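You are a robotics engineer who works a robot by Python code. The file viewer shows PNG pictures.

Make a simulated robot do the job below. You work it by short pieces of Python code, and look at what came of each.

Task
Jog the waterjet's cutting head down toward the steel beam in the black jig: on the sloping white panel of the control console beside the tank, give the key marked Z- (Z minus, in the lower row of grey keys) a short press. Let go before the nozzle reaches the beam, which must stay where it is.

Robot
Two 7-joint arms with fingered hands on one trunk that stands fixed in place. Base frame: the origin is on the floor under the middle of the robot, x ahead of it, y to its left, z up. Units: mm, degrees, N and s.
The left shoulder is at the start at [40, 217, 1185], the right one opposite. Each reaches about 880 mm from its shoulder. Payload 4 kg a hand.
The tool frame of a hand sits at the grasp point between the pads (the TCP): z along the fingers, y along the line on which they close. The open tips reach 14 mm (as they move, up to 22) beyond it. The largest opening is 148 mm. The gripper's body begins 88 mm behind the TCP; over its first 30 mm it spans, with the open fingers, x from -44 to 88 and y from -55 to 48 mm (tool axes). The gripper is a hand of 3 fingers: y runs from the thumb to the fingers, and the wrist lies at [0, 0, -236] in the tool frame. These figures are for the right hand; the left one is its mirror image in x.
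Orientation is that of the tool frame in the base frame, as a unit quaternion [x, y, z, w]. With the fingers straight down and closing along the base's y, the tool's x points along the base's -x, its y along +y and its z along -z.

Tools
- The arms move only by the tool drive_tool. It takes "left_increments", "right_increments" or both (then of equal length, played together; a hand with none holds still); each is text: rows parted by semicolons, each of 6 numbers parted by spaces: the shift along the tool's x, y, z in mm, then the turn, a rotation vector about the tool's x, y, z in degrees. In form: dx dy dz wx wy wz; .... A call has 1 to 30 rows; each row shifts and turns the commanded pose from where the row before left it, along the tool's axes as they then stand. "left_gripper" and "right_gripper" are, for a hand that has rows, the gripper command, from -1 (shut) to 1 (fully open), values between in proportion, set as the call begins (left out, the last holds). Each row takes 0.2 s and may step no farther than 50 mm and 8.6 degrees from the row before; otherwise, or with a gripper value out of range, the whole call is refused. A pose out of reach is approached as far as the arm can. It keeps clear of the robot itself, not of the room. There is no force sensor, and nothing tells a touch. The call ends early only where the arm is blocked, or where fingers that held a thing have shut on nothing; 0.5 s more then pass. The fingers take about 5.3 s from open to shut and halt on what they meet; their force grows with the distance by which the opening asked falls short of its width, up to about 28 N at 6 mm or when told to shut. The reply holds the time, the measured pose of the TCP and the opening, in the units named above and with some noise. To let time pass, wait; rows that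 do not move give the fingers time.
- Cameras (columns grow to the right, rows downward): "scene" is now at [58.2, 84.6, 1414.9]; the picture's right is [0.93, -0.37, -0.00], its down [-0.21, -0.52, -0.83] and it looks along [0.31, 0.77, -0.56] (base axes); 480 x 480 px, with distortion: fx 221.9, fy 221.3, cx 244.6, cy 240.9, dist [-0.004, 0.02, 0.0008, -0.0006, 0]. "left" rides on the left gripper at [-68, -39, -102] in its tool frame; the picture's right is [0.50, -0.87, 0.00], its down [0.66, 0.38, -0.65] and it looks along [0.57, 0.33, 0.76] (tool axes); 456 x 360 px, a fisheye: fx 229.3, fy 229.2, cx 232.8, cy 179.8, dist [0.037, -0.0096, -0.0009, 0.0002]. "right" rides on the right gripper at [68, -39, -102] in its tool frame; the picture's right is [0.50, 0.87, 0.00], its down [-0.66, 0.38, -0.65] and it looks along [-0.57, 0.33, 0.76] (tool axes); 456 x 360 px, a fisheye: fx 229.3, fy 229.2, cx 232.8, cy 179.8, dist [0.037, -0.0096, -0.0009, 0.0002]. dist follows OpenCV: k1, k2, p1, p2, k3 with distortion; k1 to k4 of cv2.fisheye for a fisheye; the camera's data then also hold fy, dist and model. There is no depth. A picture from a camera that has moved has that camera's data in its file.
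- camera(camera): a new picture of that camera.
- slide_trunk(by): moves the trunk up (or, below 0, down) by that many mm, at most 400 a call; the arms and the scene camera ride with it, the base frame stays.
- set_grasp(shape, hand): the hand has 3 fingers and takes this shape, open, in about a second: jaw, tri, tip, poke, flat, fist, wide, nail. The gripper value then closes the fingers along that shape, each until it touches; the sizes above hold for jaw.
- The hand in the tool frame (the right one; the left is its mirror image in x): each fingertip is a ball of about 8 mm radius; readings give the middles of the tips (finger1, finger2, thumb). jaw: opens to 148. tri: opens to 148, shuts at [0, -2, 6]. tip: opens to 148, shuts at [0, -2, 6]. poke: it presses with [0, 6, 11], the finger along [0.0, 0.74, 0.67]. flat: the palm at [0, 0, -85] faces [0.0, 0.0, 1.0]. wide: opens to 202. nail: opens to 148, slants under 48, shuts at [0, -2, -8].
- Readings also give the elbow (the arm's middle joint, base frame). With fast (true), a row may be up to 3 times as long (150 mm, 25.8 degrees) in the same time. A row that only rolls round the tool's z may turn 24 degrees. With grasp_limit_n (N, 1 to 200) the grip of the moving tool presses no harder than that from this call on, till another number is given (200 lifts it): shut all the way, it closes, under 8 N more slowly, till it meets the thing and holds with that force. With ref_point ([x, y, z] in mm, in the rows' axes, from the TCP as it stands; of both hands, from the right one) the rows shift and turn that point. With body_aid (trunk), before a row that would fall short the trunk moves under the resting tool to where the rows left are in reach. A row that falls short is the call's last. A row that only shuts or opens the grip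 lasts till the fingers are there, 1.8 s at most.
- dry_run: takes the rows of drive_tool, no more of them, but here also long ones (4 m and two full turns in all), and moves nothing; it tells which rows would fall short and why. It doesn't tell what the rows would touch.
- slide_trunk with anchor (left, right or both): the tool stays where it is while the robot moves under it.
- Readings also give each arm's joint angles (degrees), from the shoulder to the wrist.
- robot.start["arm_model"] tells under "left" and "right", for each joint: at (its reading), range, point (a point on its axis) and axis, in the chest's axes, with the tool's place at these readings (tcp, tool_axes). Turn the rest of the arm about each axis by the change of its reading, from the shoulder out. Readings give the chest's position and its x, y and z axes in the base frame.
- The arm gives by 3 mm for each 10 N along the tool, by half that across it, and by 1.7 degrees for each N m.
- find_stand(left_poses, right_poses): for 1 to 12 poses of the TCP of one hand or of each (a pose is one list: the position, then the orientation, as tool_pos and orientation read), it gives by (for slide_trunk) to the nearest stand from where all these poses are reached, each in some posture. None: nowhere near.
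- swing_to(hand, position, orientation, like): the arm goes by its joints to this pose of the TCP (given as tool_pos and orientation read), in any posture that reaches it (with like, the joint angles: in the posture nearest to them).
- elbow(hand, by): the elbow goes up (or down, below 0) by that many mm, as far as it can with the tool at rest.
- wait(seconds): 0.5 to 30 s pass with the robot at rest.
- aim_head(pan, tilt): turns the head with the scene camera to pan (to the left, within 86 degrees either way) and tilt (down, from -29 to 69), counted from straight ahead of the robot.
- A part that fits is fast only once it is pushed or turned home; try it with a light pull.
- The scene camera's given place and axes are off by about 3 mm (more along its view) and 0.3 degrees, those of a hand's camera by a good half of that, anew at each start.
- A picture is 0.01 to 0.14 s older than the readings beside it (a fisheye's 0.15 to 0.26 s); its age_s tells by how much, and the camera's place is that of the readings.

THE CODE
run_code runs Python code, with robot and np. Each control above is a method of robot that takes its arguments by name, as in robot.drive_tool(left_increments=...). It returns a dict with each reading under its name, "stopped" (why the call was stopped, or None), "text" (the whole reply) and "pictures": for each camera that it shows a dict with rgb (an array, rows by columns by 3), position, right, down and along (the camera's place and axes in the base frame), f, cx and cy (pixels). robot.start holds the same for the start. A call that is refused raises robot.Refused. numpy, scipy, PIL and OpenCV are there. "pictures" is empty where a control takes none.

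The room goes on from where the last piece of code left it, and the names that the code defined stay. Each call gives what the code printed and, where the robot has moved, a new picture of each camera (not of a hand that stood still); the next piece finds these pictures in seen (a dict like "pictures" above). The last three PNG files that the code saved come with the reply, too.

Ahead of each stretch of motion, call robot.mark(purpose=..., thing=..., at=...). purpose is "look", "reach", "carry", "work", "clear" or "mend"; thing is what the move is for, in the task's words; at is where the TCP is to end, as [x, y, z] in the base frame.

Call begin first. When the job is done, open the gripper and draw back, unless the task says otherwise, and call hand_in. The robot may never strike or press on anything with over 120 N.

Request:
begin()

```text
The code runs in /workdir/runs/start0.
time: 0.0
left_tool_pos: [165.1, 588.2, 1196.4]
left_orientation: [0.0, 1.0, 0.0, -0.001]
left_width: 147.8
left_shape: jaw
left_fingertips: [[-70.9, 41.0, 5.7], [70.9, 40.5, 5.9], [-0.3, -81.9, 6.1]]
left_joint angles: [128.0, 16.7, 66.4, 100.6, 15.6, 113.0, 107.1]
left_elbow: [303.8, 349.3, 1405.2]
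right_tool_pos: [313.4, 9.5, 1288.1]
right_orientation: [0.0, 1.0, -0.001, -0.001]
right_width: 147.9
right_shape: jaw
right_fingertips: [[71.0, 40.3, 6.0], [-70.5, 41.2, 6.1], [0.2, -82.3, 5.2]]
right_joint angles: [129.0, 9.9, -72.0, 93.6, -100.1, 137.6, 134.6]
right_elbow: [320.8, -249.6, 1425.2]
trunk travel left (down, up): [-356.0, 150.0]
chest position: [5.3, 2.1, 1185.3]
chest axes: [[1.0, 0.0, -0.0035], [0.0, 1.0, -0.0017], [0.0035, 0.0017, 1.0]]
head pan, tilt: [68.0, 33.7]
at 0 s; pictures: scene, right, left
```

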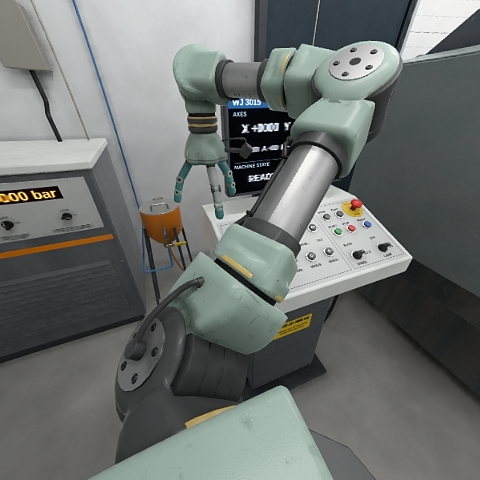

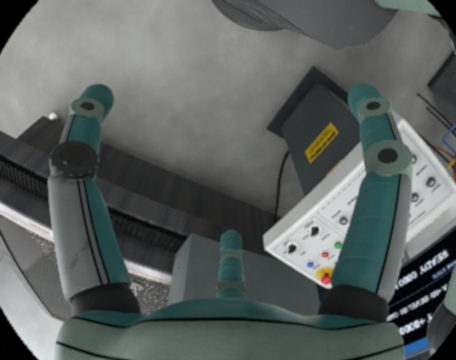

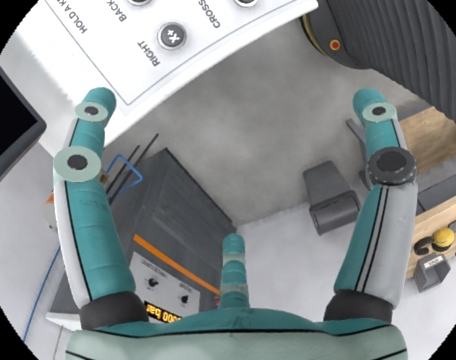

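```python
import cv2, json
from PIL import Image
st=robot.start
for k,v in st.items():
    if k not in('pictures','text'): print(k, v)
for c,p in st['pictures'].items():
    print(c,{k:v for k,v in p.items() if k!='rgb'})
def save(p,name,s=3,box=None):
    a=p['rgb']
    if box: a=a[box[1]:box[3],box[0]:box[2]]
    a=cv2.resize(a,None,fx=s,fy=s,interpolation=cv2.INTER_CUBIC)
    Image.fromarray(a).save(name)
save(st['pictures']['scene'],'s.png',5,(190,80,430,330))
save(st['pictures']['right'],'r.png',5,(250,100,456,360))
save(st['pictures']['left'],'l.png',3)
```

```text
stopped None
time 0.0
left_tool_pos [165.1, 588.2, 1196.4]
left_orientation [0.0, 1.0, 0.0, -0.001]
left_width 147.8
left_shape jaw
left_fingertips [[-70.9, 41.0, 5.7], [70.9, 40.5, 5.9], [-0.3, -81.9, 6.1]]
left_joint angles [128.0, 16.7, 66.4, 100.6, 15.6, 113.0, 107.1]
left_elbow [303.8, 349.3, 1405.2]
right_tool_pos [313.4, 9.5, 1288.1]
right_orientation [0.0, 1.0, -0.001, -0.001]
right_width 147.9
right_shape jaw
right_fingertips [[71.0, 40.3, 6.0], [-70.5, 41.2, 6.1], [0.2, -82.3, 5.2]]
right_joint angles [129.0, 9.9, -72.0, 93.6, -100.1, 137.6, 134.6]
right_elbow [320.8, -249.6, 1425.2]
trunk travel left (down, up) [-356.0, 150.0]
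chest position [5.3, 2.1, 1185.3]
chest axes [[1.0, 0.0, -0.0035], [0.0, 1.0, -0.0017], [0.0035, 0.0017, 1.0]]
head pan, tilt [68.0, 33.7]
arm_model {'left': {'at': [127.98, 16.69, 66.45, 100.57, 15.6, 113.03, 107.13], 'range': [[-66.0, 170.0], [-23.0, 147.0], [-147.0, 147.0], [2.0, 144.0], [-164.0, 164.0], [-164.0, 164.0], [-172.0, 172.0]], 'point': [[35.9, 144.4, 1.2], [35.9, 214.6, 1.3], [118.4, 246.0, 66.2], [297.2, 345.5, 222.3], [265.0, 430.9, 244.4], [154.7, 583.9, 252.2], [155.0, 584.1, 197.2]], 'axis': [[0.0, -1.0, -0.0017], [-0.6181, -0.0013, 0.7861], [-0.753, -0.2862, -0.5925], [-0.4763, -0.3841, 0.7909], [0.5844, -0.8104, -0.0416], [-0.258, -0.8287, 0.4966], [-0.006, -0.0024, 1.0]], 'slides': [False, False, False, False, False, False, False], 'tcp': [156.1, 584.5, 16.5], 'tool_axes': [[-1.0, 0.0, -0.006], [0.0, 1.0, 0.0024], [0.006, 0.0024, -1.0]]}, 'right': {'at': [128.99, 9.94, -71.97, 93.57, -100.12, 137.63, 134.64], 'range': [[-66.0, 170.0], [-23.0, 147.0], [-147.0, 147.0], [2.0, 144.0], [-164.0, 164.0], [-164.0, 164.0], [-172.0, 172.0]], 'point': [[35.9, -148.4, 0.7], [35.9, -218.5, 0.6], [119.5, -237.6, 68.8], [312.6, -253.8, 238.2], [325.1, -173.3, 284.7], [303.2, 5.2, 342.5], [303.5, 5.4, 287.5]], 'axis': [[0.0, -1.0, -0.0017], [0.632, 0.0013, -0.775], [0.7634, -0.1737, 0.6222], [-0.6423, -0.306, 0.7027], [-0.1157, 0.945, 0.3058], [-0.606, 0.6173, -0.5016], [0.0051, 0.0027, -1.0]], 'slides': [False, False, False, False, False, False, False], 'tcp': [304.4, 5.9, 106.8], 'tool_axes': [[-1.0, -0.0001, -0.0051], [-0.0001, 1.0, 0.0027], [0.0051, 0.0027, -1.0]]}}
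scene {'position': array([  58.2,   84.6, 1414.9]), 'right': array([ 0.9274, -0.3741, -0.0026]), 'down': array([-0.2103, -0.5156, -0.8306]), 'along': array([ 0.3094,  0.7708, -0.5568]), 'f': 221.9, 'cx': 244.6, 'cy': 240.9, 'fy': 221.3, 'dist': array([-0.004 ,  0.02  ,  0.0008, -0.0006,  0.    ]), 'model': 'radial', 'age_s': 0.034}
right {'position': array([ 246.2,  -28.9, 1389.3]), 'right': array([-0.4996,  0.8663,  0.0018]), 'down': array([0.6574, 0.3778, 0.652 ]), 'along': array([ 0.5641,  0.3269, -0.7582]), 'f': 229.3, 'cx': 232.8, 'cy': 179.8, 'fy': 229.2, 'dist': array([ 0.037 , -0.0096, -0.0009,  0.0002]), 'model': 'fisheye', 'age_s': 0.239}
left {'position': array([ 232.7,  550.6, 1298.8]), 'right': array([-0.4997, -0.8662,  0.0016]), 'down': array([-0.6545,  0.3788,  0.6544]), 'along': array([-0.5674,  0.3259, -0.7562]), 'f': 229.3, 'cx': 232.8, 'cy': 179.8, 'fy': 229.2, 'dist': array([ 0.037 , -0.0096, -0.0009,  0.0002]), 'model': 'fisheye', 'age_s': 0.175}
at 0 s; pictures: s.png, r.png, l.png
```

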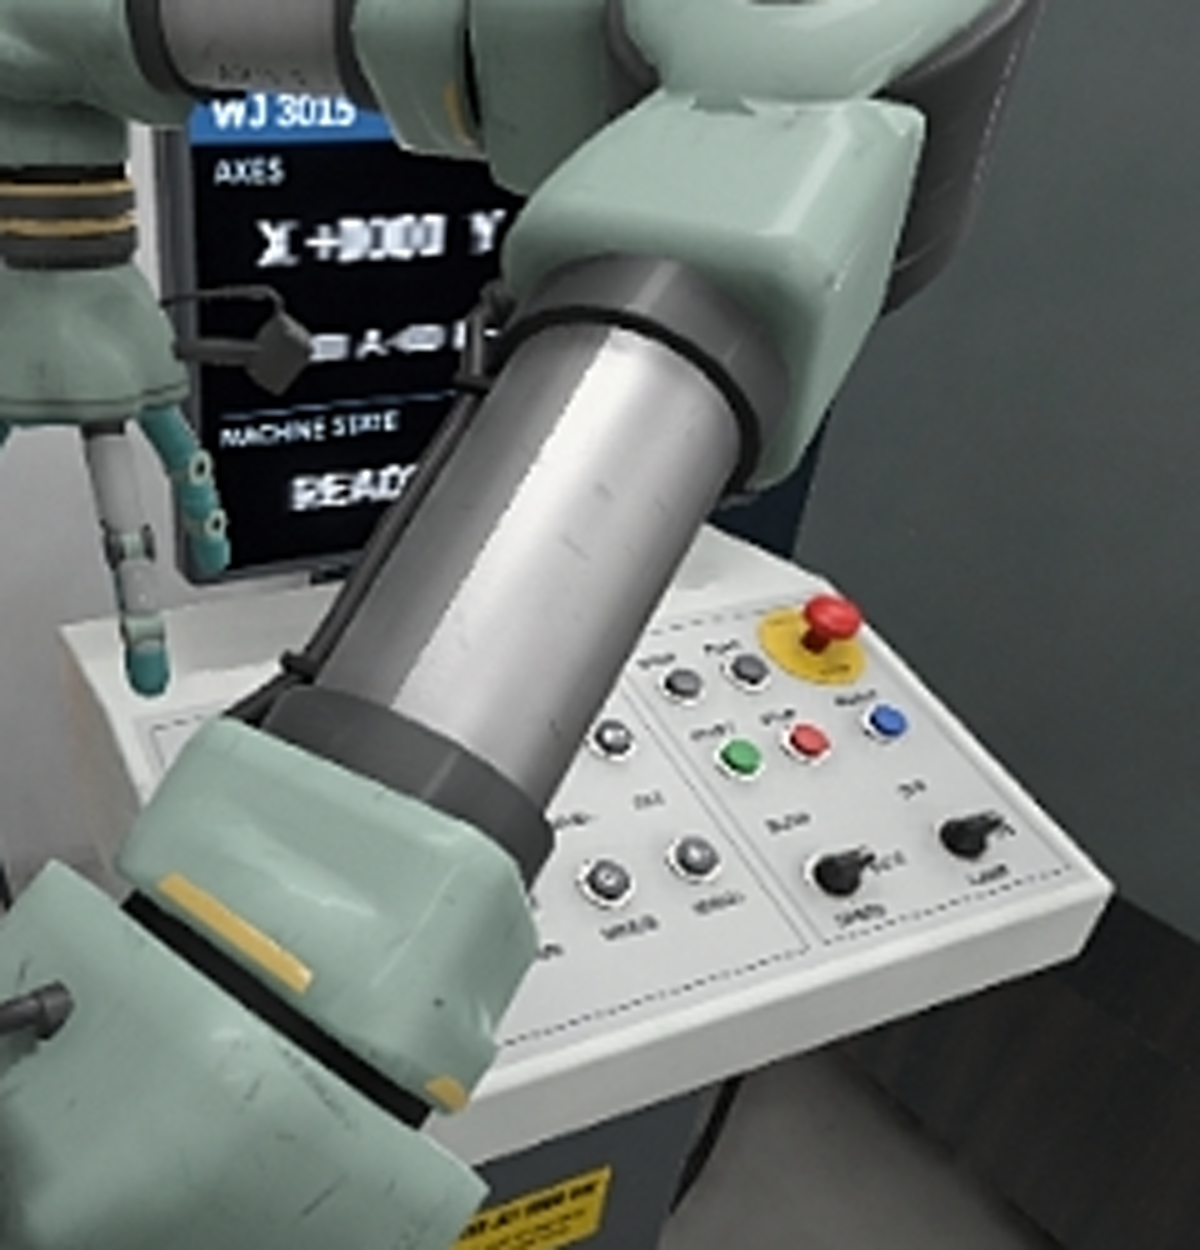

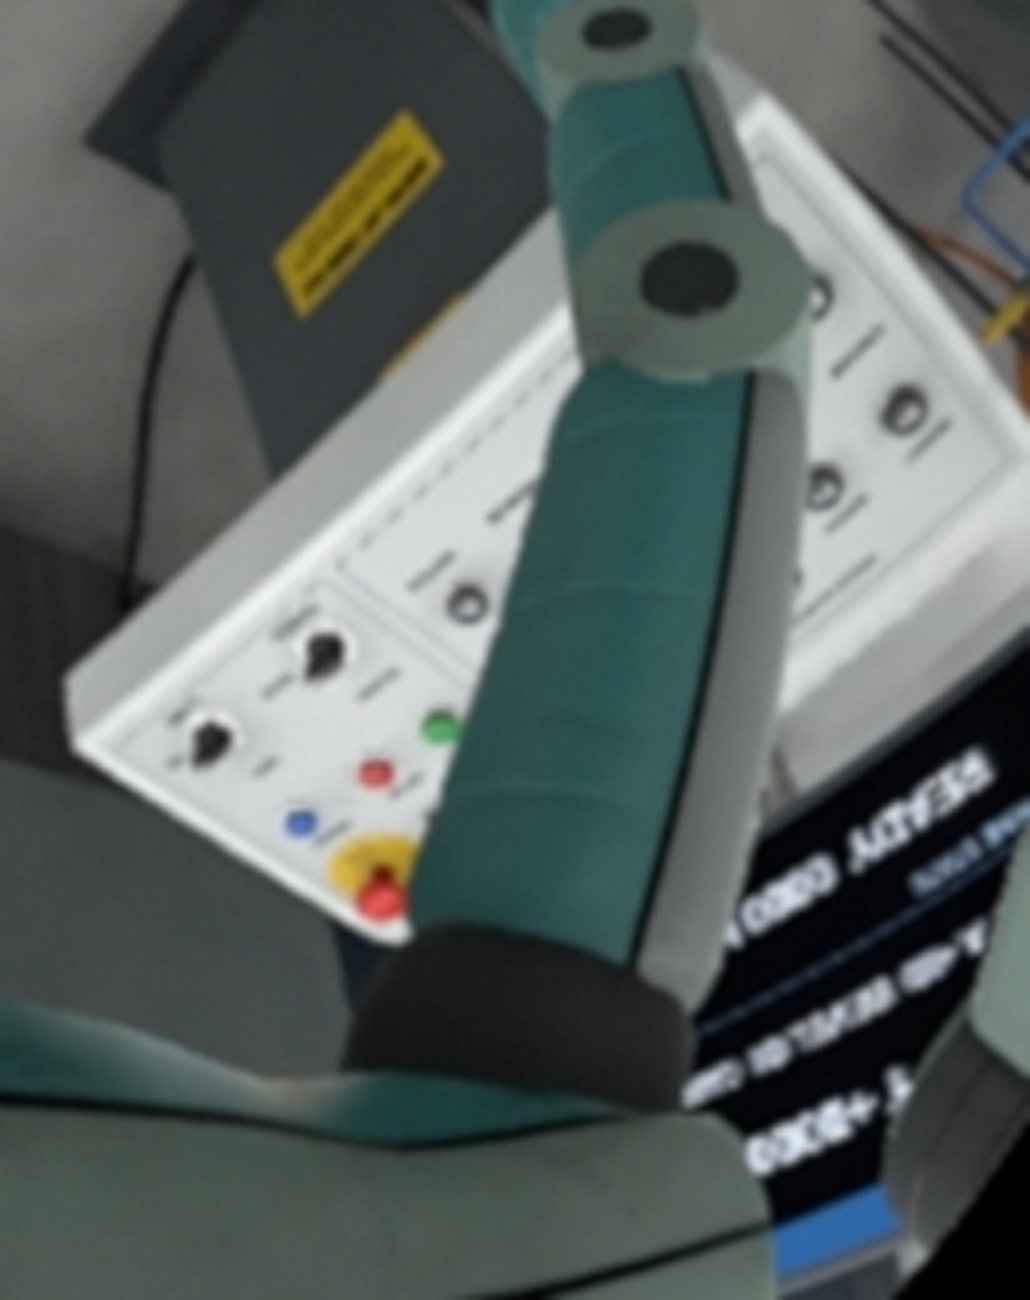

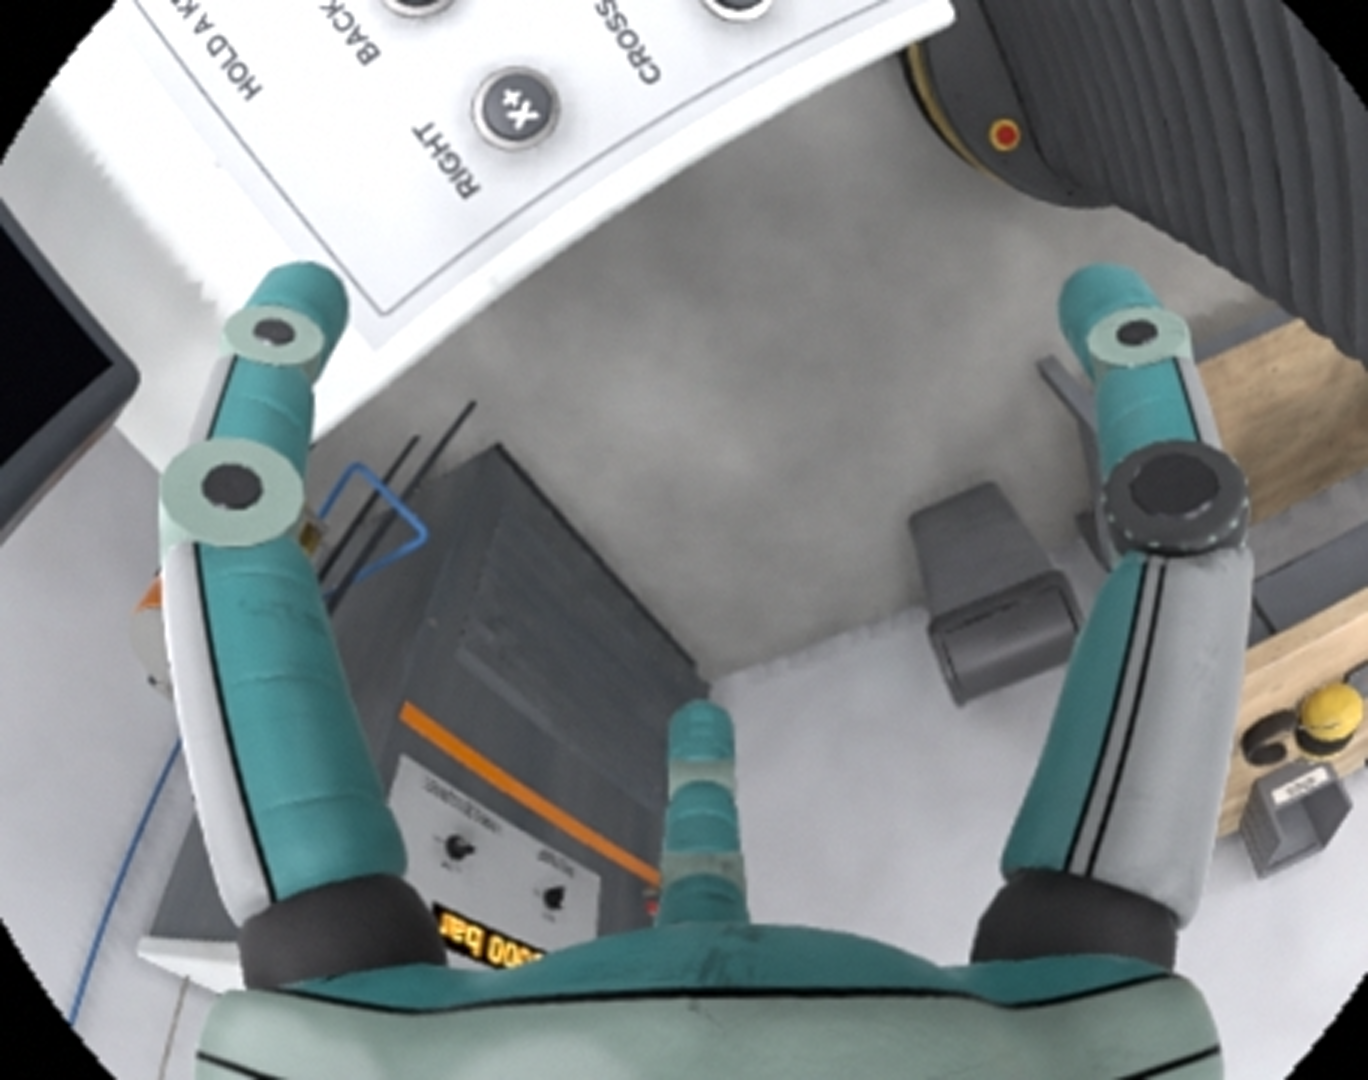

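```python
from scipy.spatial.transform import Rotation as Rot
def K(p): return np.array([[p['f'],0,p['cx']],[0,p['fy'],p['cy']],[0,0,1.]])
def Rc(p): return np.array([p['right'],p['down'],p['along']]).T
def ray(p,u,v):
    pt=np.array([[[u,v]]],float)
    if p['model']=='fisheye': n=cv2.fisheye.undistortPoints(pt,K(p),np.array(p['dist'],float))[0,0]
    else: n=cv2.undistortPoints(pt,K(p),np.array(p['dist'],float))[0,0]
    d=Rc(p)@np.array([n[0],n[1],1.]); return np.array(p['position'],float),d/np.linalg.norm(d)
def proj(p,X):
    c=Rc(p).T@(np.array(X,float)-p['position'])
    if p['model']=='fisheye':
        r=np.hypot(c[0],c[1]); th=np.arctan2(r,c[2]); k=p['dist']
        td=th*(1+k[0]*th**2+k[1]*th**4+k[2]*th**6+k[3]*th**8)
        return np.array([p['cx']+p['f']*td*c[0]/r,p['cy']+p['fy']*td*c[1]/r])
    return cv2.projectPoints(c.reshape(1,3),np.zeros(3),np.zeros(3),K(p),np.array(p['dist'],float))[0][0,0]
def tri(rs):
    A=np.zeros((3,3));b=np.zeros(3)
    for o,d in rs:
        M=np.eye(3)-np.outer(d,d);A+=M;b+=M@o
    X=np.linalg.solve(A,b)
    return X,[round(float(np.linalg.norm(np.cross(X-o,d))),1) for o,d in rs]
S0=st['pictures']['scene'];R0=st['pictures']['right'];L0=st['pictures']['left']
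def un(x,y,s,ox,oy): return ((x+.5)/s-.5+ox,(y+.5)/s-.5+oy)
pairs={'green':((740,756),(441,727)),'red':((807,740),(376,773)),'blue':((886,720),(301,823)),'estop':((832,615),(380,900)),'corner':((1113,886),(76,745)),'lowcorner':((1080,953),(66,680)),'key':((694,857),(467,604)),'speed':((840,873),(324,655)),'lamp':((965,835),(211,742))}
P={}
for k,(a,b) in pairs.items():
    X,e=tri([ray(S0,*un(*a,5,190,80)),ray(R0,*un(*b,5,250,100))]);P[k]=X;print(k,X.round(1),e)
robot.mark(purpose="look",thing="the cutting head and the steel beam",at=st['left_tool_pos'])
r=robot.aim_head(pan=-5,tilt=20)
print(r['text'])
```

```text
green [ 601.2  573.3 1013.2] [2.7, 2.7]
red [ 662.8  574.9 1012.1] [2.3, 2.3]
blue [ 739.2  576.8 1011. ] [2.4, 2.4]
estop [ 739.9  648.9 1063.6] [3.4, 3.4]
corner [794.  419.3 954.6] [2.3, 2.3]
lowcorner [797.9 419.6 894.4] [1.9, 1.9]
key [521.4 515.9 987.9] [2.4, 2.4]
speed [608.6 477.3 978. ] [1.8, 1.8]
lamp [722.  480.1 975.9] [2.0, 2.0]
time: 1.9
left_tool_pos: [165.4, 588.4, 1196.1]
left_orientation: [0.0, 1.0, 0.0, -0.001]
left_width: 147.8
left_shape: jaw
left_fingertips: [[-70.9, 41.0, 5.7], [70.9, 40.5, 5.9], [-0.3, -81.9, 6.1]]
left_joint angles: [127.9, 16.7, 66.5, 100.5, 15.6, 113.1, 107.2]
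left_elbow: [303.8, 349.3, 1405.2]
right_tool_pos: [313.2, 9.5, 1288.1]
right_orientation: [0.0, 1.0, -0.002, -0.002]
right_width: 147.9
right_shape: jaw
right_fingertips: [[71.0, 40.3, 6.0], [-70.5, 41.2, 6.1], [0.2, -82.3, 5.2]]
right_joint angles: [129.0, 9.9, -72.0, 93.5, -100.1, 137.7, 134.6]
right_elbow: [318.0, -249.5, 1420.6]
trunk travel left (down, up): [-356.0, 150.0]
chest position: [5.4, 2.0, 1185.3]
chest axes: [[1.0, 0.0, -0.0036], [0.0, 1.0, -0.0016], [0.0036, 0.0016, 1.0]]
head pan, tilt: [-5.0, 20.0]
at 2 s; pictures: scene
```

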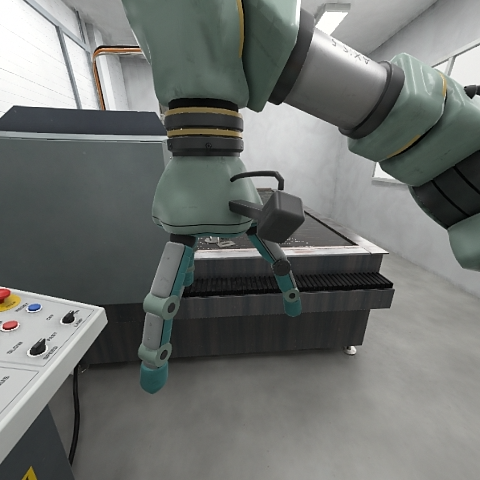

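```python
S1=seen['scene']
print({k:v for k,v in S1.items() if k!='rgb'})
save(S1,'s.png',5,(120,130,400,330))
save(S1,'s2.png',3)
save(R0,'r.png',5,(0,120,280,360))
```

```text
{'position': array([ 117.9,   -5.8, 1436.6]), 'right': array([-0.0868, -0.9962,  0.0019]), 'down': array([-0.3445,  0.0282, -0.9384]), 'along': array([ 0.9348, -0.0821, -0.3456]), 'f': 221.9, 'cx': 244.6, 'cy': 240.9, 'fy': 221.3, 'dist': array([-0.004 ,  0.02  ,  0.0008, -0.0006,  0.    ]), 'model': 'radial', 'age_s': 0.017}
at 2 s; pictures: s.png, s2.png, r.png
```

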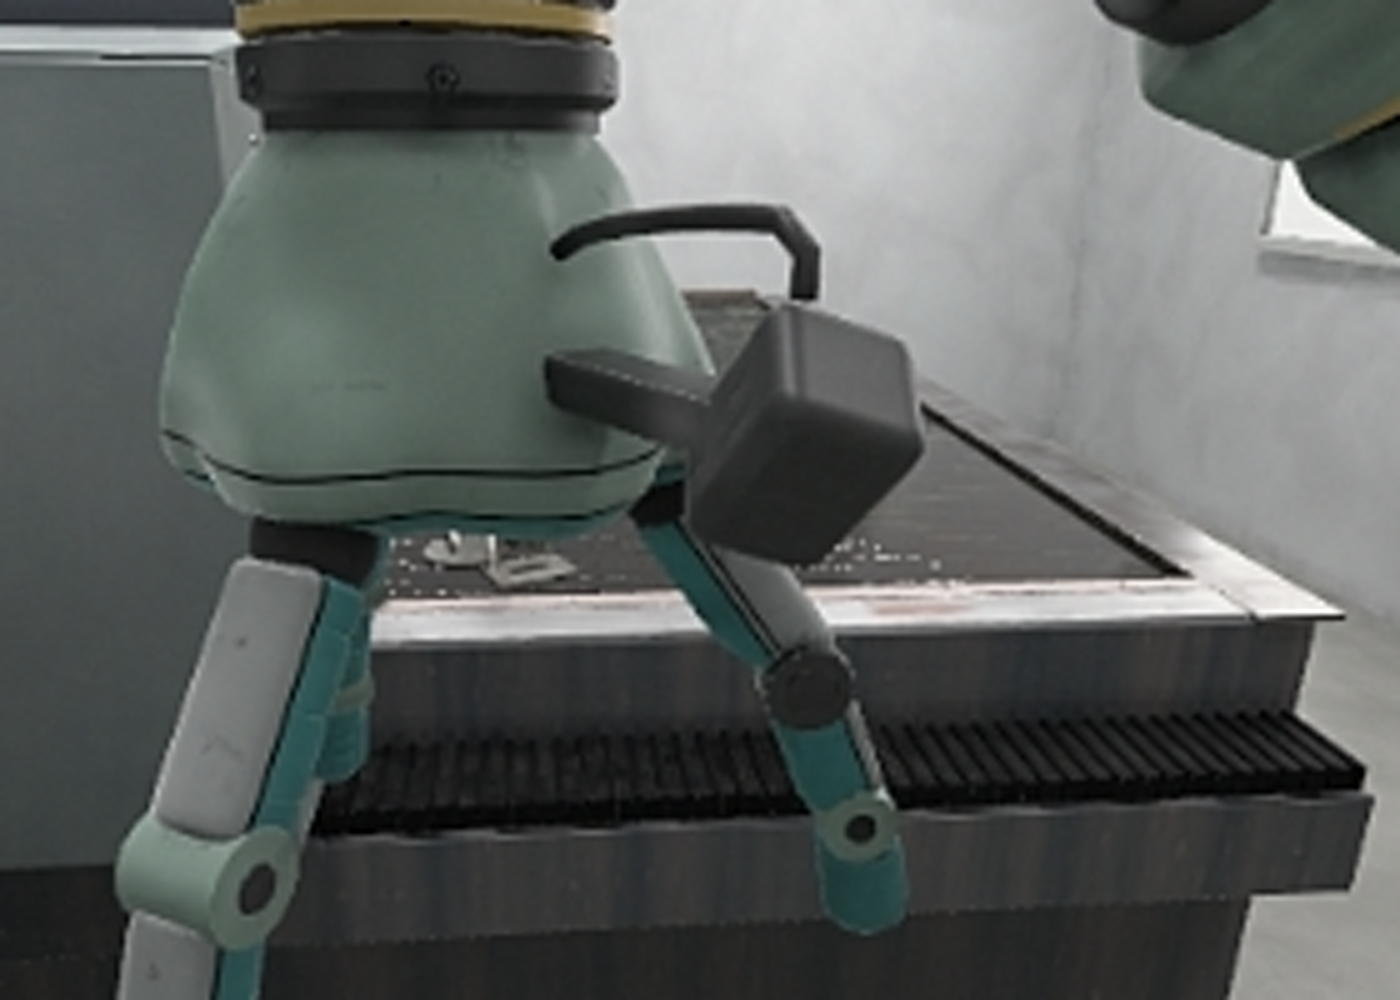

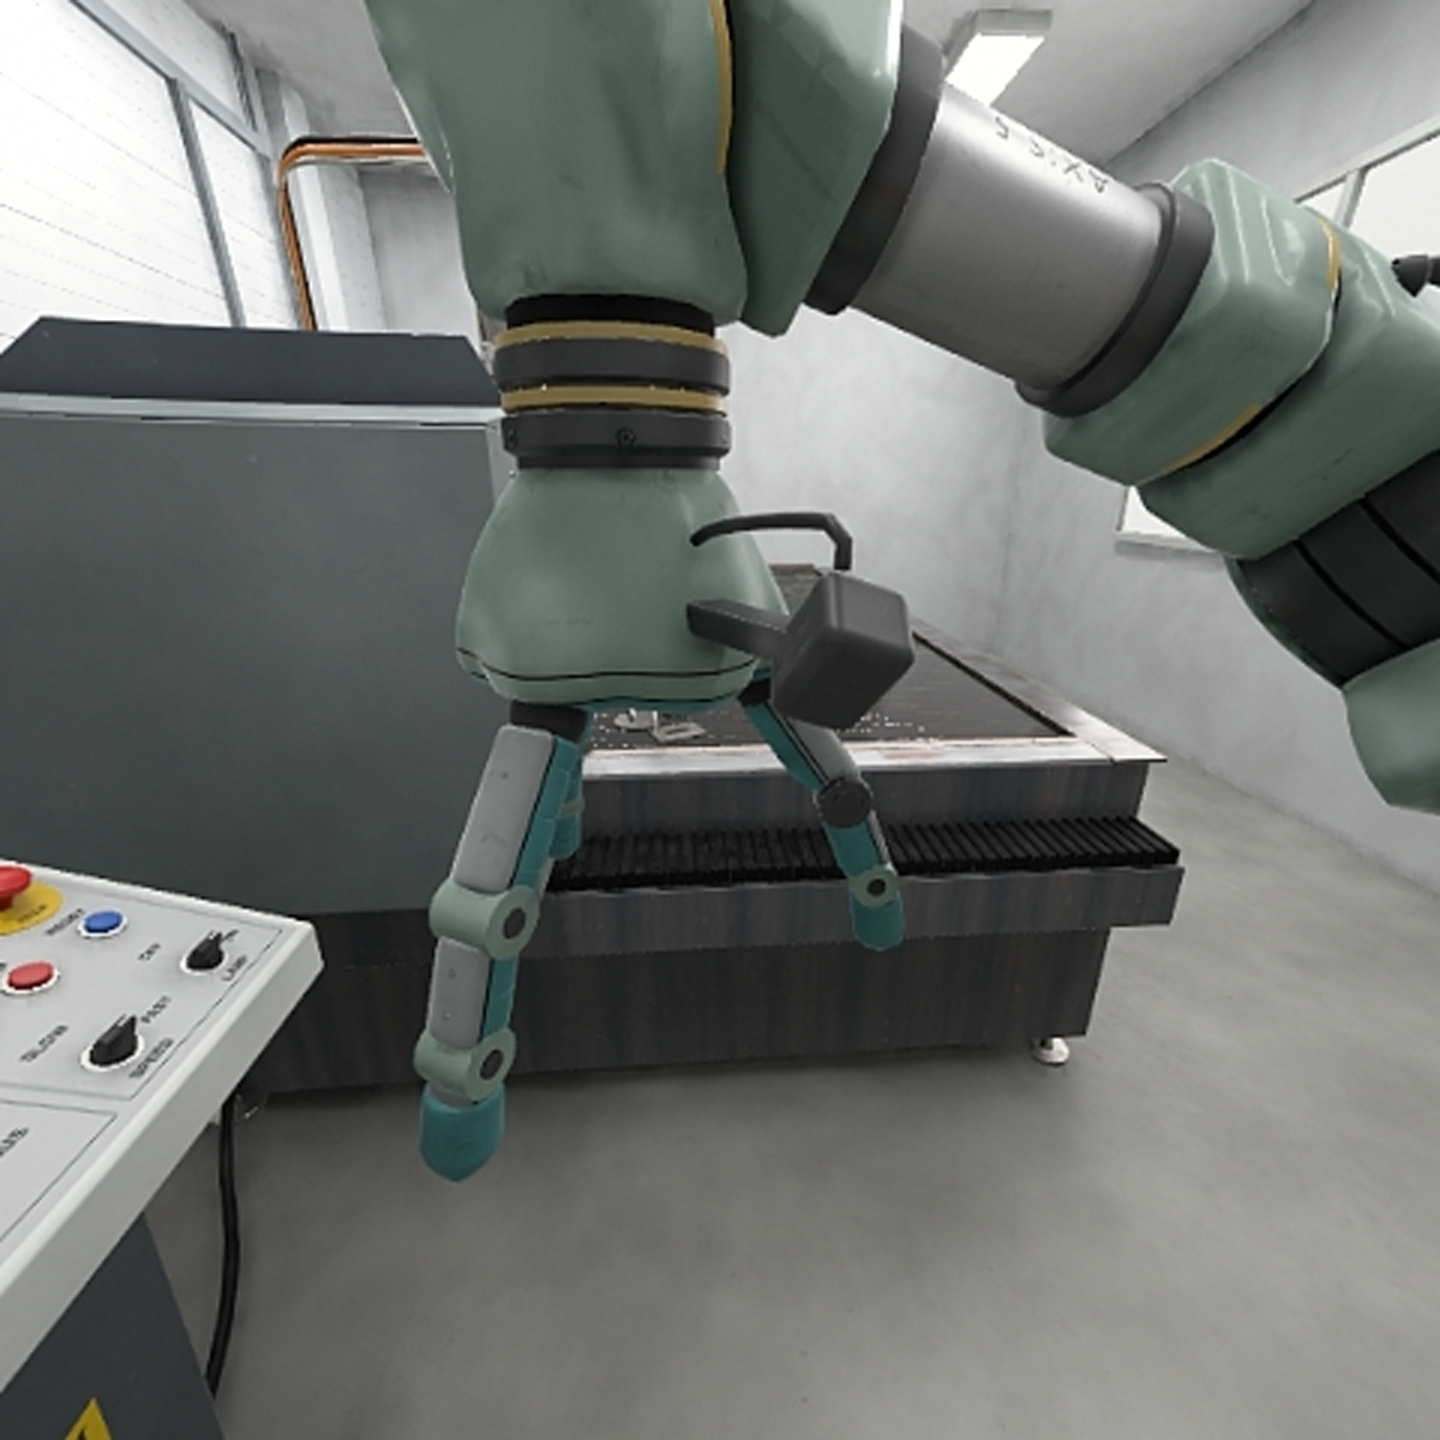

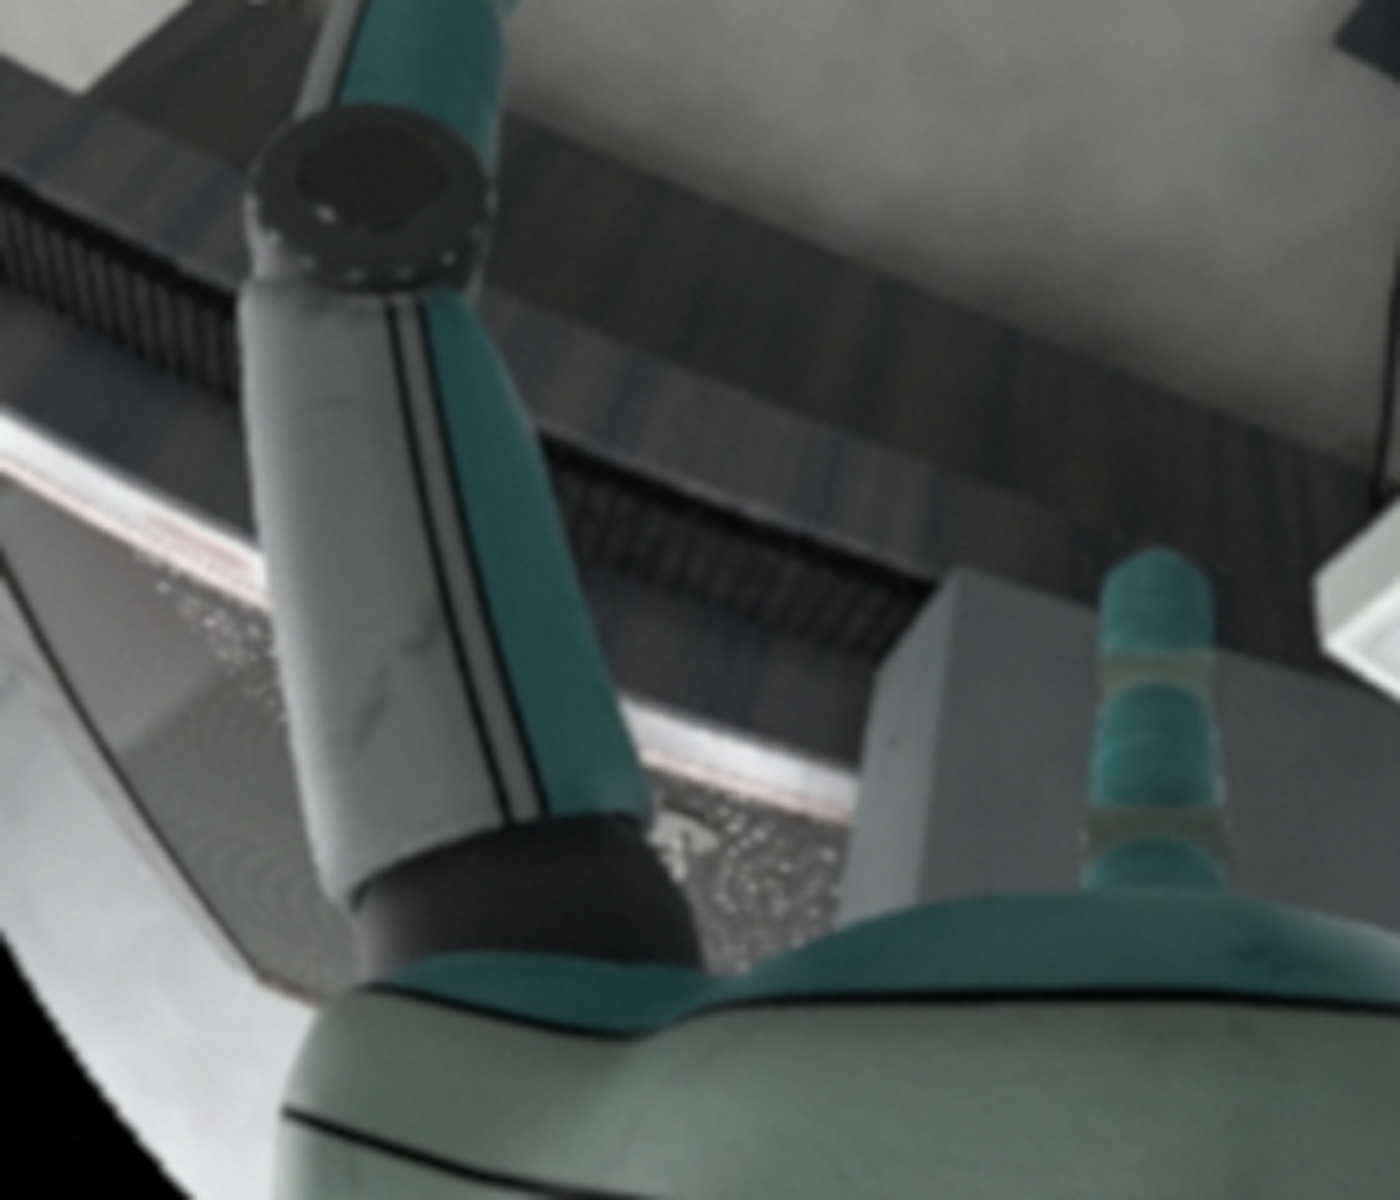

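```python
r=robot.aim_head(pan=42,tilt=20)
S2=r['pictures']['scene']
print({k:v for k,v in S2.items() if k!='rgb'})
save(S2,'s2.png',3)
save(S2,'s.png',7,(330,100,480,280))
```

```text
Traceback (most recent call last):
  File "code4", line 3, in <module>
    S2=r['pictures']['scene']
       ~~~~~~~~~~~~~^^^^^^^^^
KeyError: 'scene'
at 3 s; pictures: scene
```

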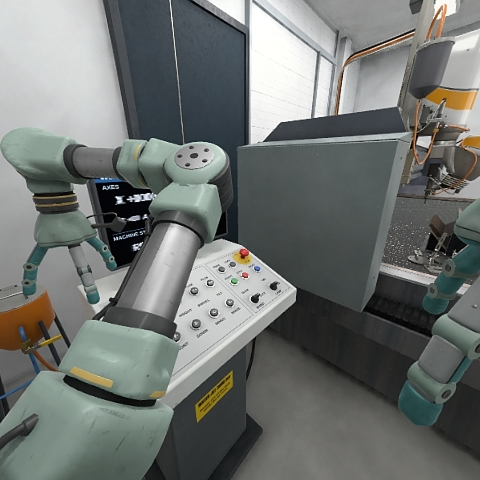

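```python
S2=seen['scene']
print({k:v for k,v in S2.items() if k!='rgb'})
def avg(cam,n=8):
    ps=[robot.camera(camera=cam)['pictures'][cam] for i in range(n)]
    p=dict(ps[-1]);p['rgb']=np.mean([q['rgb'].astype(float) for q in ps],0).round().astype(np.uint8)
    for k in('position','right','down','along'): p[k]=np.mean([q[k] for q in ps],0)
    return p
S2=avg('scene')
save(S2,'s2.png',8,(160,235,305,385))
save(S2,'s.png',9,(380,130,480,285))
```

```text
{'position': array([  94.4,   64.5, 1436.6]), 'right': array([ 0.6681, -0.744 , -0.0012]), 'down': array([-0.2581, -0.2303, -0.9383]), 'along': array([ 0.6978,  0.6272, -0.3459]), 'f': 221.9, 'cx': 244.6, 'cy': 240.9, 'fy': 221.3, 'dist': array([-0.004 ,  0.02  ,  0.0008, -0.0006,  0.    ]), 'model': 'radial', 'age_s': 0.033}
at 3 s; pictures: s2.png, s.png
```

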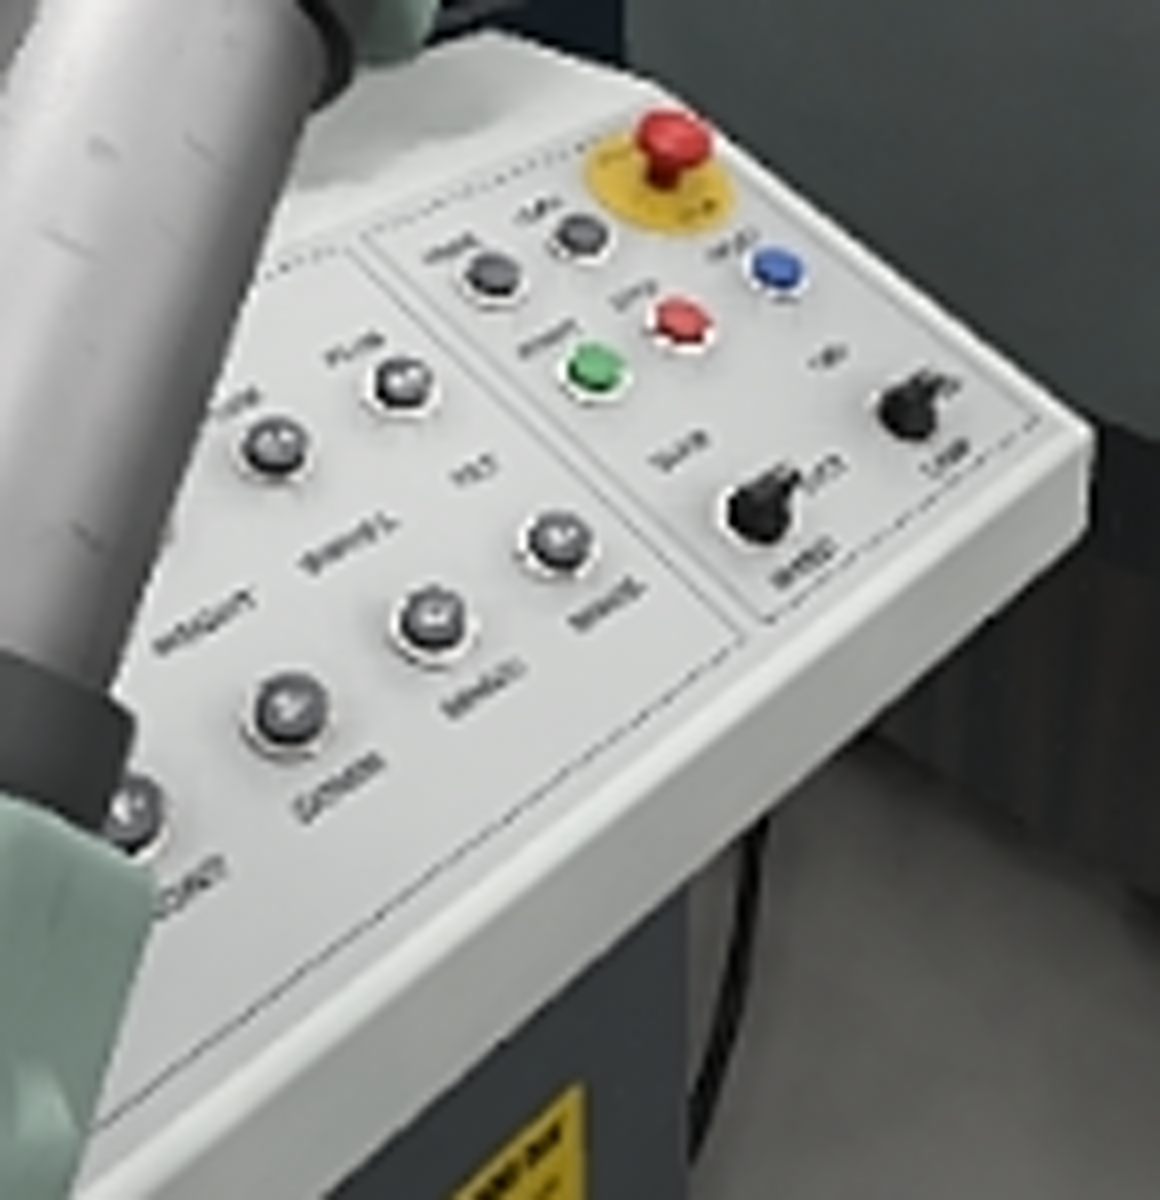

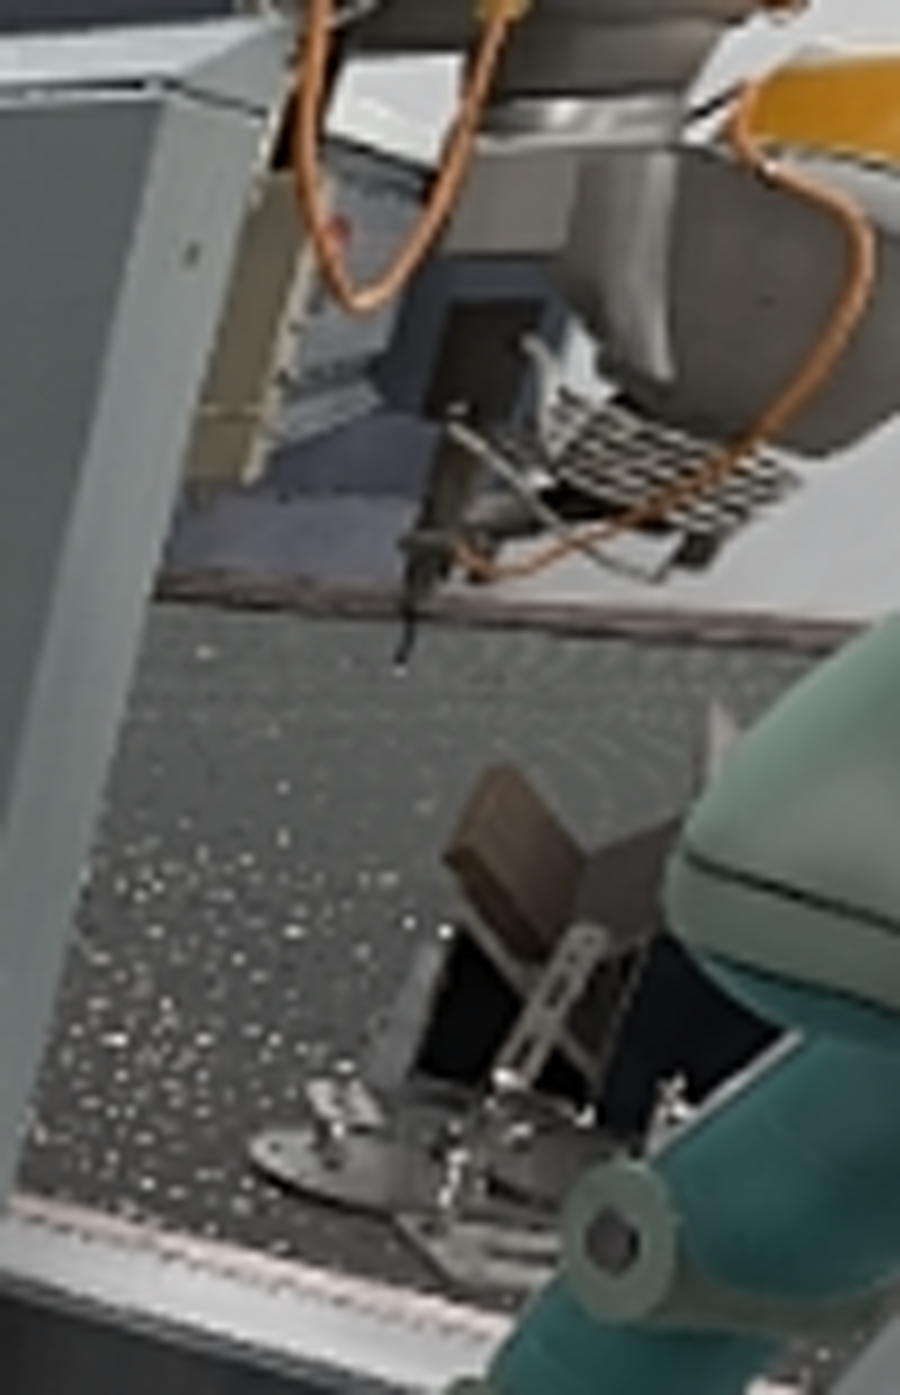

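```python
s2={'green':(596,366),'red':(681,317),'blue':(776,268),'estop':(674,138),'corner':(1093,430),'key':(559,540),'key2':(433,617),'keyup':(403,380),'speed':(760,512),'lamp':(908,412)}
s1={'red':(31,975),'blue':(103,921),'corner':(312,924),'speed':(113,1043),'lamp':(204,953)}
s0={k:v[0] for k,v in pairs.items()}; s0['key2']=(606,880); s0['keyup']=(612,737)
r0={k:v[1] for k,v in pairs.items()}
for k in s2:
    rs=[ray(S2,*un(*s2[k],8,160,235)),ray(S0,*un(*s0[k],5,190,80))]
    if k in s1: rs.append(ray(S1,*un(*s1[k],3,0,0)))
    if k in r0: rs.append(ray(R0,*un(*r0[k],5,250,100)))
    X,e=tri(rs);P[k]=X;print(k,X.round(1),e)
# X+ key from left and right cam
X,e=tri([ray(L0,*un(519,108,3,0,0)),ray(R0,*un(905,411,5,250,100))]);P['X+']=X;print('X+',X.round(1),e)
X,e=tri([ray(L0,*un(386,314,3,0,0)),ray(R0,*un(1012,462,5,250,100)),ray(S0,*un(152,728,5,190,80))]);print('frame corner',X.round(1),e)
A=np.array([P[k] for k in('green','red','blue','key','X+')]);c=A.mean(0);n=np.linalg.svd(A-c)[2][2];n*=np.sign(n[2]);print(n,np.degrees(np.arccos(n[2])),(A-c)@n)
def onplane(r,c,n): o,d=r; return o+d*((c-o)@n)/(d@n)
for k,uv in {'Z-':(291,708),'A-':(433,617),'B-':(559,540),'Y-':(130,810)}.items(): print(k,onplane(ray(S2,*un(*uv,8,160,235)),c,n).round(1))
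for uv in [(400,662),(500,765),(445,855),(320,1160),(480,1250)]: print(ray(S2,*un(*uv,9,380,130)))
print(tri([ray(S2,*un(255,1150,9,380,130)),ray(S1,*un(424,552,5,120,130))]))
```

```text
green [ 602.   573.8 1014. ] [2.3, 1.6, 3.9]
red [ 664.7  576.6 1012.7] [2.4, 0.5, 1.3, 4.1]
blue [ 741.5  578.7 1011. ] [1.0, 1.1, 2.0, 3.7]
estop [ 741.1  650.2 1063.6] [1.4, 2.7, 4.1]
corner [795.3 419.9 954.9] [1.0, 1.3, 1.2, 3.3]
key [522.4 517.2 988.1] [2.2, 1.3, 3.5]
key2 [456.6 519.9 988.6] [0.4, 0.4]
keyup [ 528.3  621.2 1022.5] [0.7, 0.7]
speed [609.4 479.4 978.1] [1.4, 1.2, 3.3, 3.1]
lamp [721.9 480.5 977.1] [1.6, 0.9, 3.9, 3.2]
X+ [ 249.2  622.2 1016.2] [1.5, 1.5]
frame corner [ 216.6  703.8 1051.8] [3.4, 1.6, 3.1]
[-0.02229537 -0.31198545  0.94982525] 18.22691141137781 [ 4.21249721  0.75774808 -3.18173139 -0.86201106 -0.92650284]
Z- [389.7 521.1 987.2]
A- [456.8 520.5 988.6]
B- [523.7 518.5 989.5]
Y- [324.  522.1 986. ]
(array([  94.4,   64.5, 1436.6]), array([ 0.98813394,  0.05233391, -0.14440388]))
(array([  94.4,   64.5, 1436.6]), array([ 0.98384638,  0.0150116 , -0.17838431]))
(array([  94.4,   64.5, 1436.6]), array([ 0.97668421,  0.02241295, -0.21350787]))
(array([  94.4,   64.5, 1436.6]), array([ 0.94234069,  0.03118672, -0.33319875]))
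(array([  94.4,   64.5, 1436.6]), array([ 0.93577226, -0.02168247, -0.35193771]))
(array([1602.23308826,  147.3032538 ,  901.73736346]), [1.3, 1.3])
at 3 s; pictures: none, as the robot has not moved
```

```python
print('monitor corner',tri([ray(S0,*un(185,585,5,190,80)),ray(L0,*un(138,378,3,0,0))]))
key=np.array([389.7,521.1,987.2])
n=np.array([-0.01,-0.315,0.949]);n/=np.linalg.norm(n)
def pose(r,h='left'): return np.array(r[h+'_tool_pos'],float),Rot.from_quat(r[h+'_orientation'])
def rows_from(p0,R_0,ws):
    out=[];p,R=p0,R_0
    for q,Q in ws:
        d=R.inv().apply(q-p);w=(R.inv()*Q).as_rotvec(degrees=True)
        out.append(' '.join('%.3f'%v for v in [*d,*w]));p,R=q,Q
    return '; '.join(out)
def line(p0,R_0,p1,R_1,N,ease=True):
    w=(R_0.inv()*R_1).as_rotvec();ws=[]
    for i in range(1,N+1):
        t=i/N
        if ease:t=t*t*(3-2*t)
        ws.append((p0+(p1-p0)*t,R_0*Rot.from_rotvec(w*t)))
    return ws
p0,Rl=pose(r)
Rt=Rot.from_euler('x',-12,degrees=True)*Rot.from_quat([0,1,0,0])
print(Rt.as_matrix().round(2), Rt.apply([0,.74,.67]))
hover=key+n*(45+8)-Rt.apply([0,0,6])
print(hover)
ws=line(p0,Rl,hover,Rt,12)
print(robot.dry_run(left_increments=rows_from(p0,Rl,ws+[(hover-n*25,Rt),(hover-n*50,Rt)]))['text'])
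```

```text
monitor corner (array([ 261.61008448,  751.64268985, 1127.28170222]), [0.4, 0.4])
[[-1.    0.    0.  ]
 [ 0.    0.98 -0.21]
 [-0.   -0.21 -0.98]] [ 0.          0.58452839 -0.80921354]
[ 389.16998039  505.6518524  1043.3677467 ]
every row is in reach
left fingertips at the last pose, as now bent (base frame): [[459.0, 559.0, 985.0], [317.0, 559.0, 984.0], [388.0, 439.0, 1010.0]]
at 3 s; pictures: scene
```

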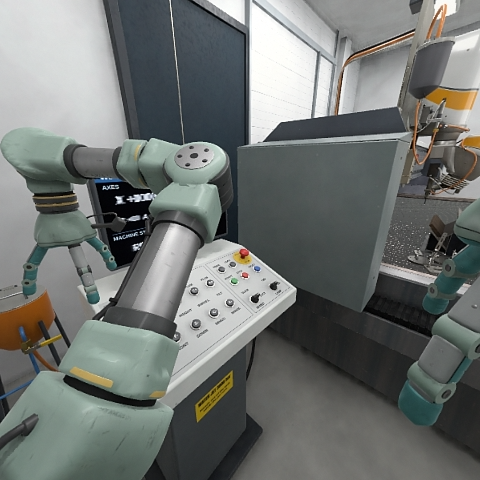

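```python
robot.mark(purpose="reach",thing="the key marked Z-",at=[round(float(v),1) for v in hover])
r=robot.set_grasp(shape='poke',hand='left')
print(r['text'])
L1=robot.camera(camera='left')['pictures']['left'];save(L1,'l.png',2)
S3=robot.camera(camera='scene')['pictures']['scene'];save(S3,'s.png',6,(0,170,160,330))
```

```text
time: 5.0
left_tool_pos: [165.4, 588.3, 1196.2]
left_orientation: [0.0, 1.0, 0.0, -0.001]
left_width: 0.1
left_shape: poke
left_fingertips: [[-16.4, 9.2, -30.9], [15.4, 9.1, -29.5], [0.1, 4.3, 5.4]]
left_joint angles: [127.9, 16.7, 66.5, 100.5, 15.6, 113.1, 107.2]
left_elbow: [303.8, 349.3, 1405.2]
right_tool_pos: [313.1, 9.4, 1288.1]
right_orientation: [0.0, 1.0, -0.002, -0.002]
right_width: 147.9
right_shape: jaw
right_fingertips: [[71.0, 40.3, 6.0], [-70.5, 41.2, 6.1], [0.2, -82.3, 5.2]]
right_joint angles: [129.0, 9.9, -72.0, 93.6, -100.1, 137.7, 134.6]
right_elbow: [320.0, -250.8, 1421.5]
trunk travel left (down, up): [-356.0, 150.0]
chest position: [5.4, 2.1, 1185.3]
chest axes: [[1.0, 0.0, -0.0035], [0.0, 1.0, -0.0016], [0.0035, 0.0016, 1.0]]
head pan, tilt: [41.9, 20.0]
at 5 s; pictures: scene, left, l.png, s.png
```

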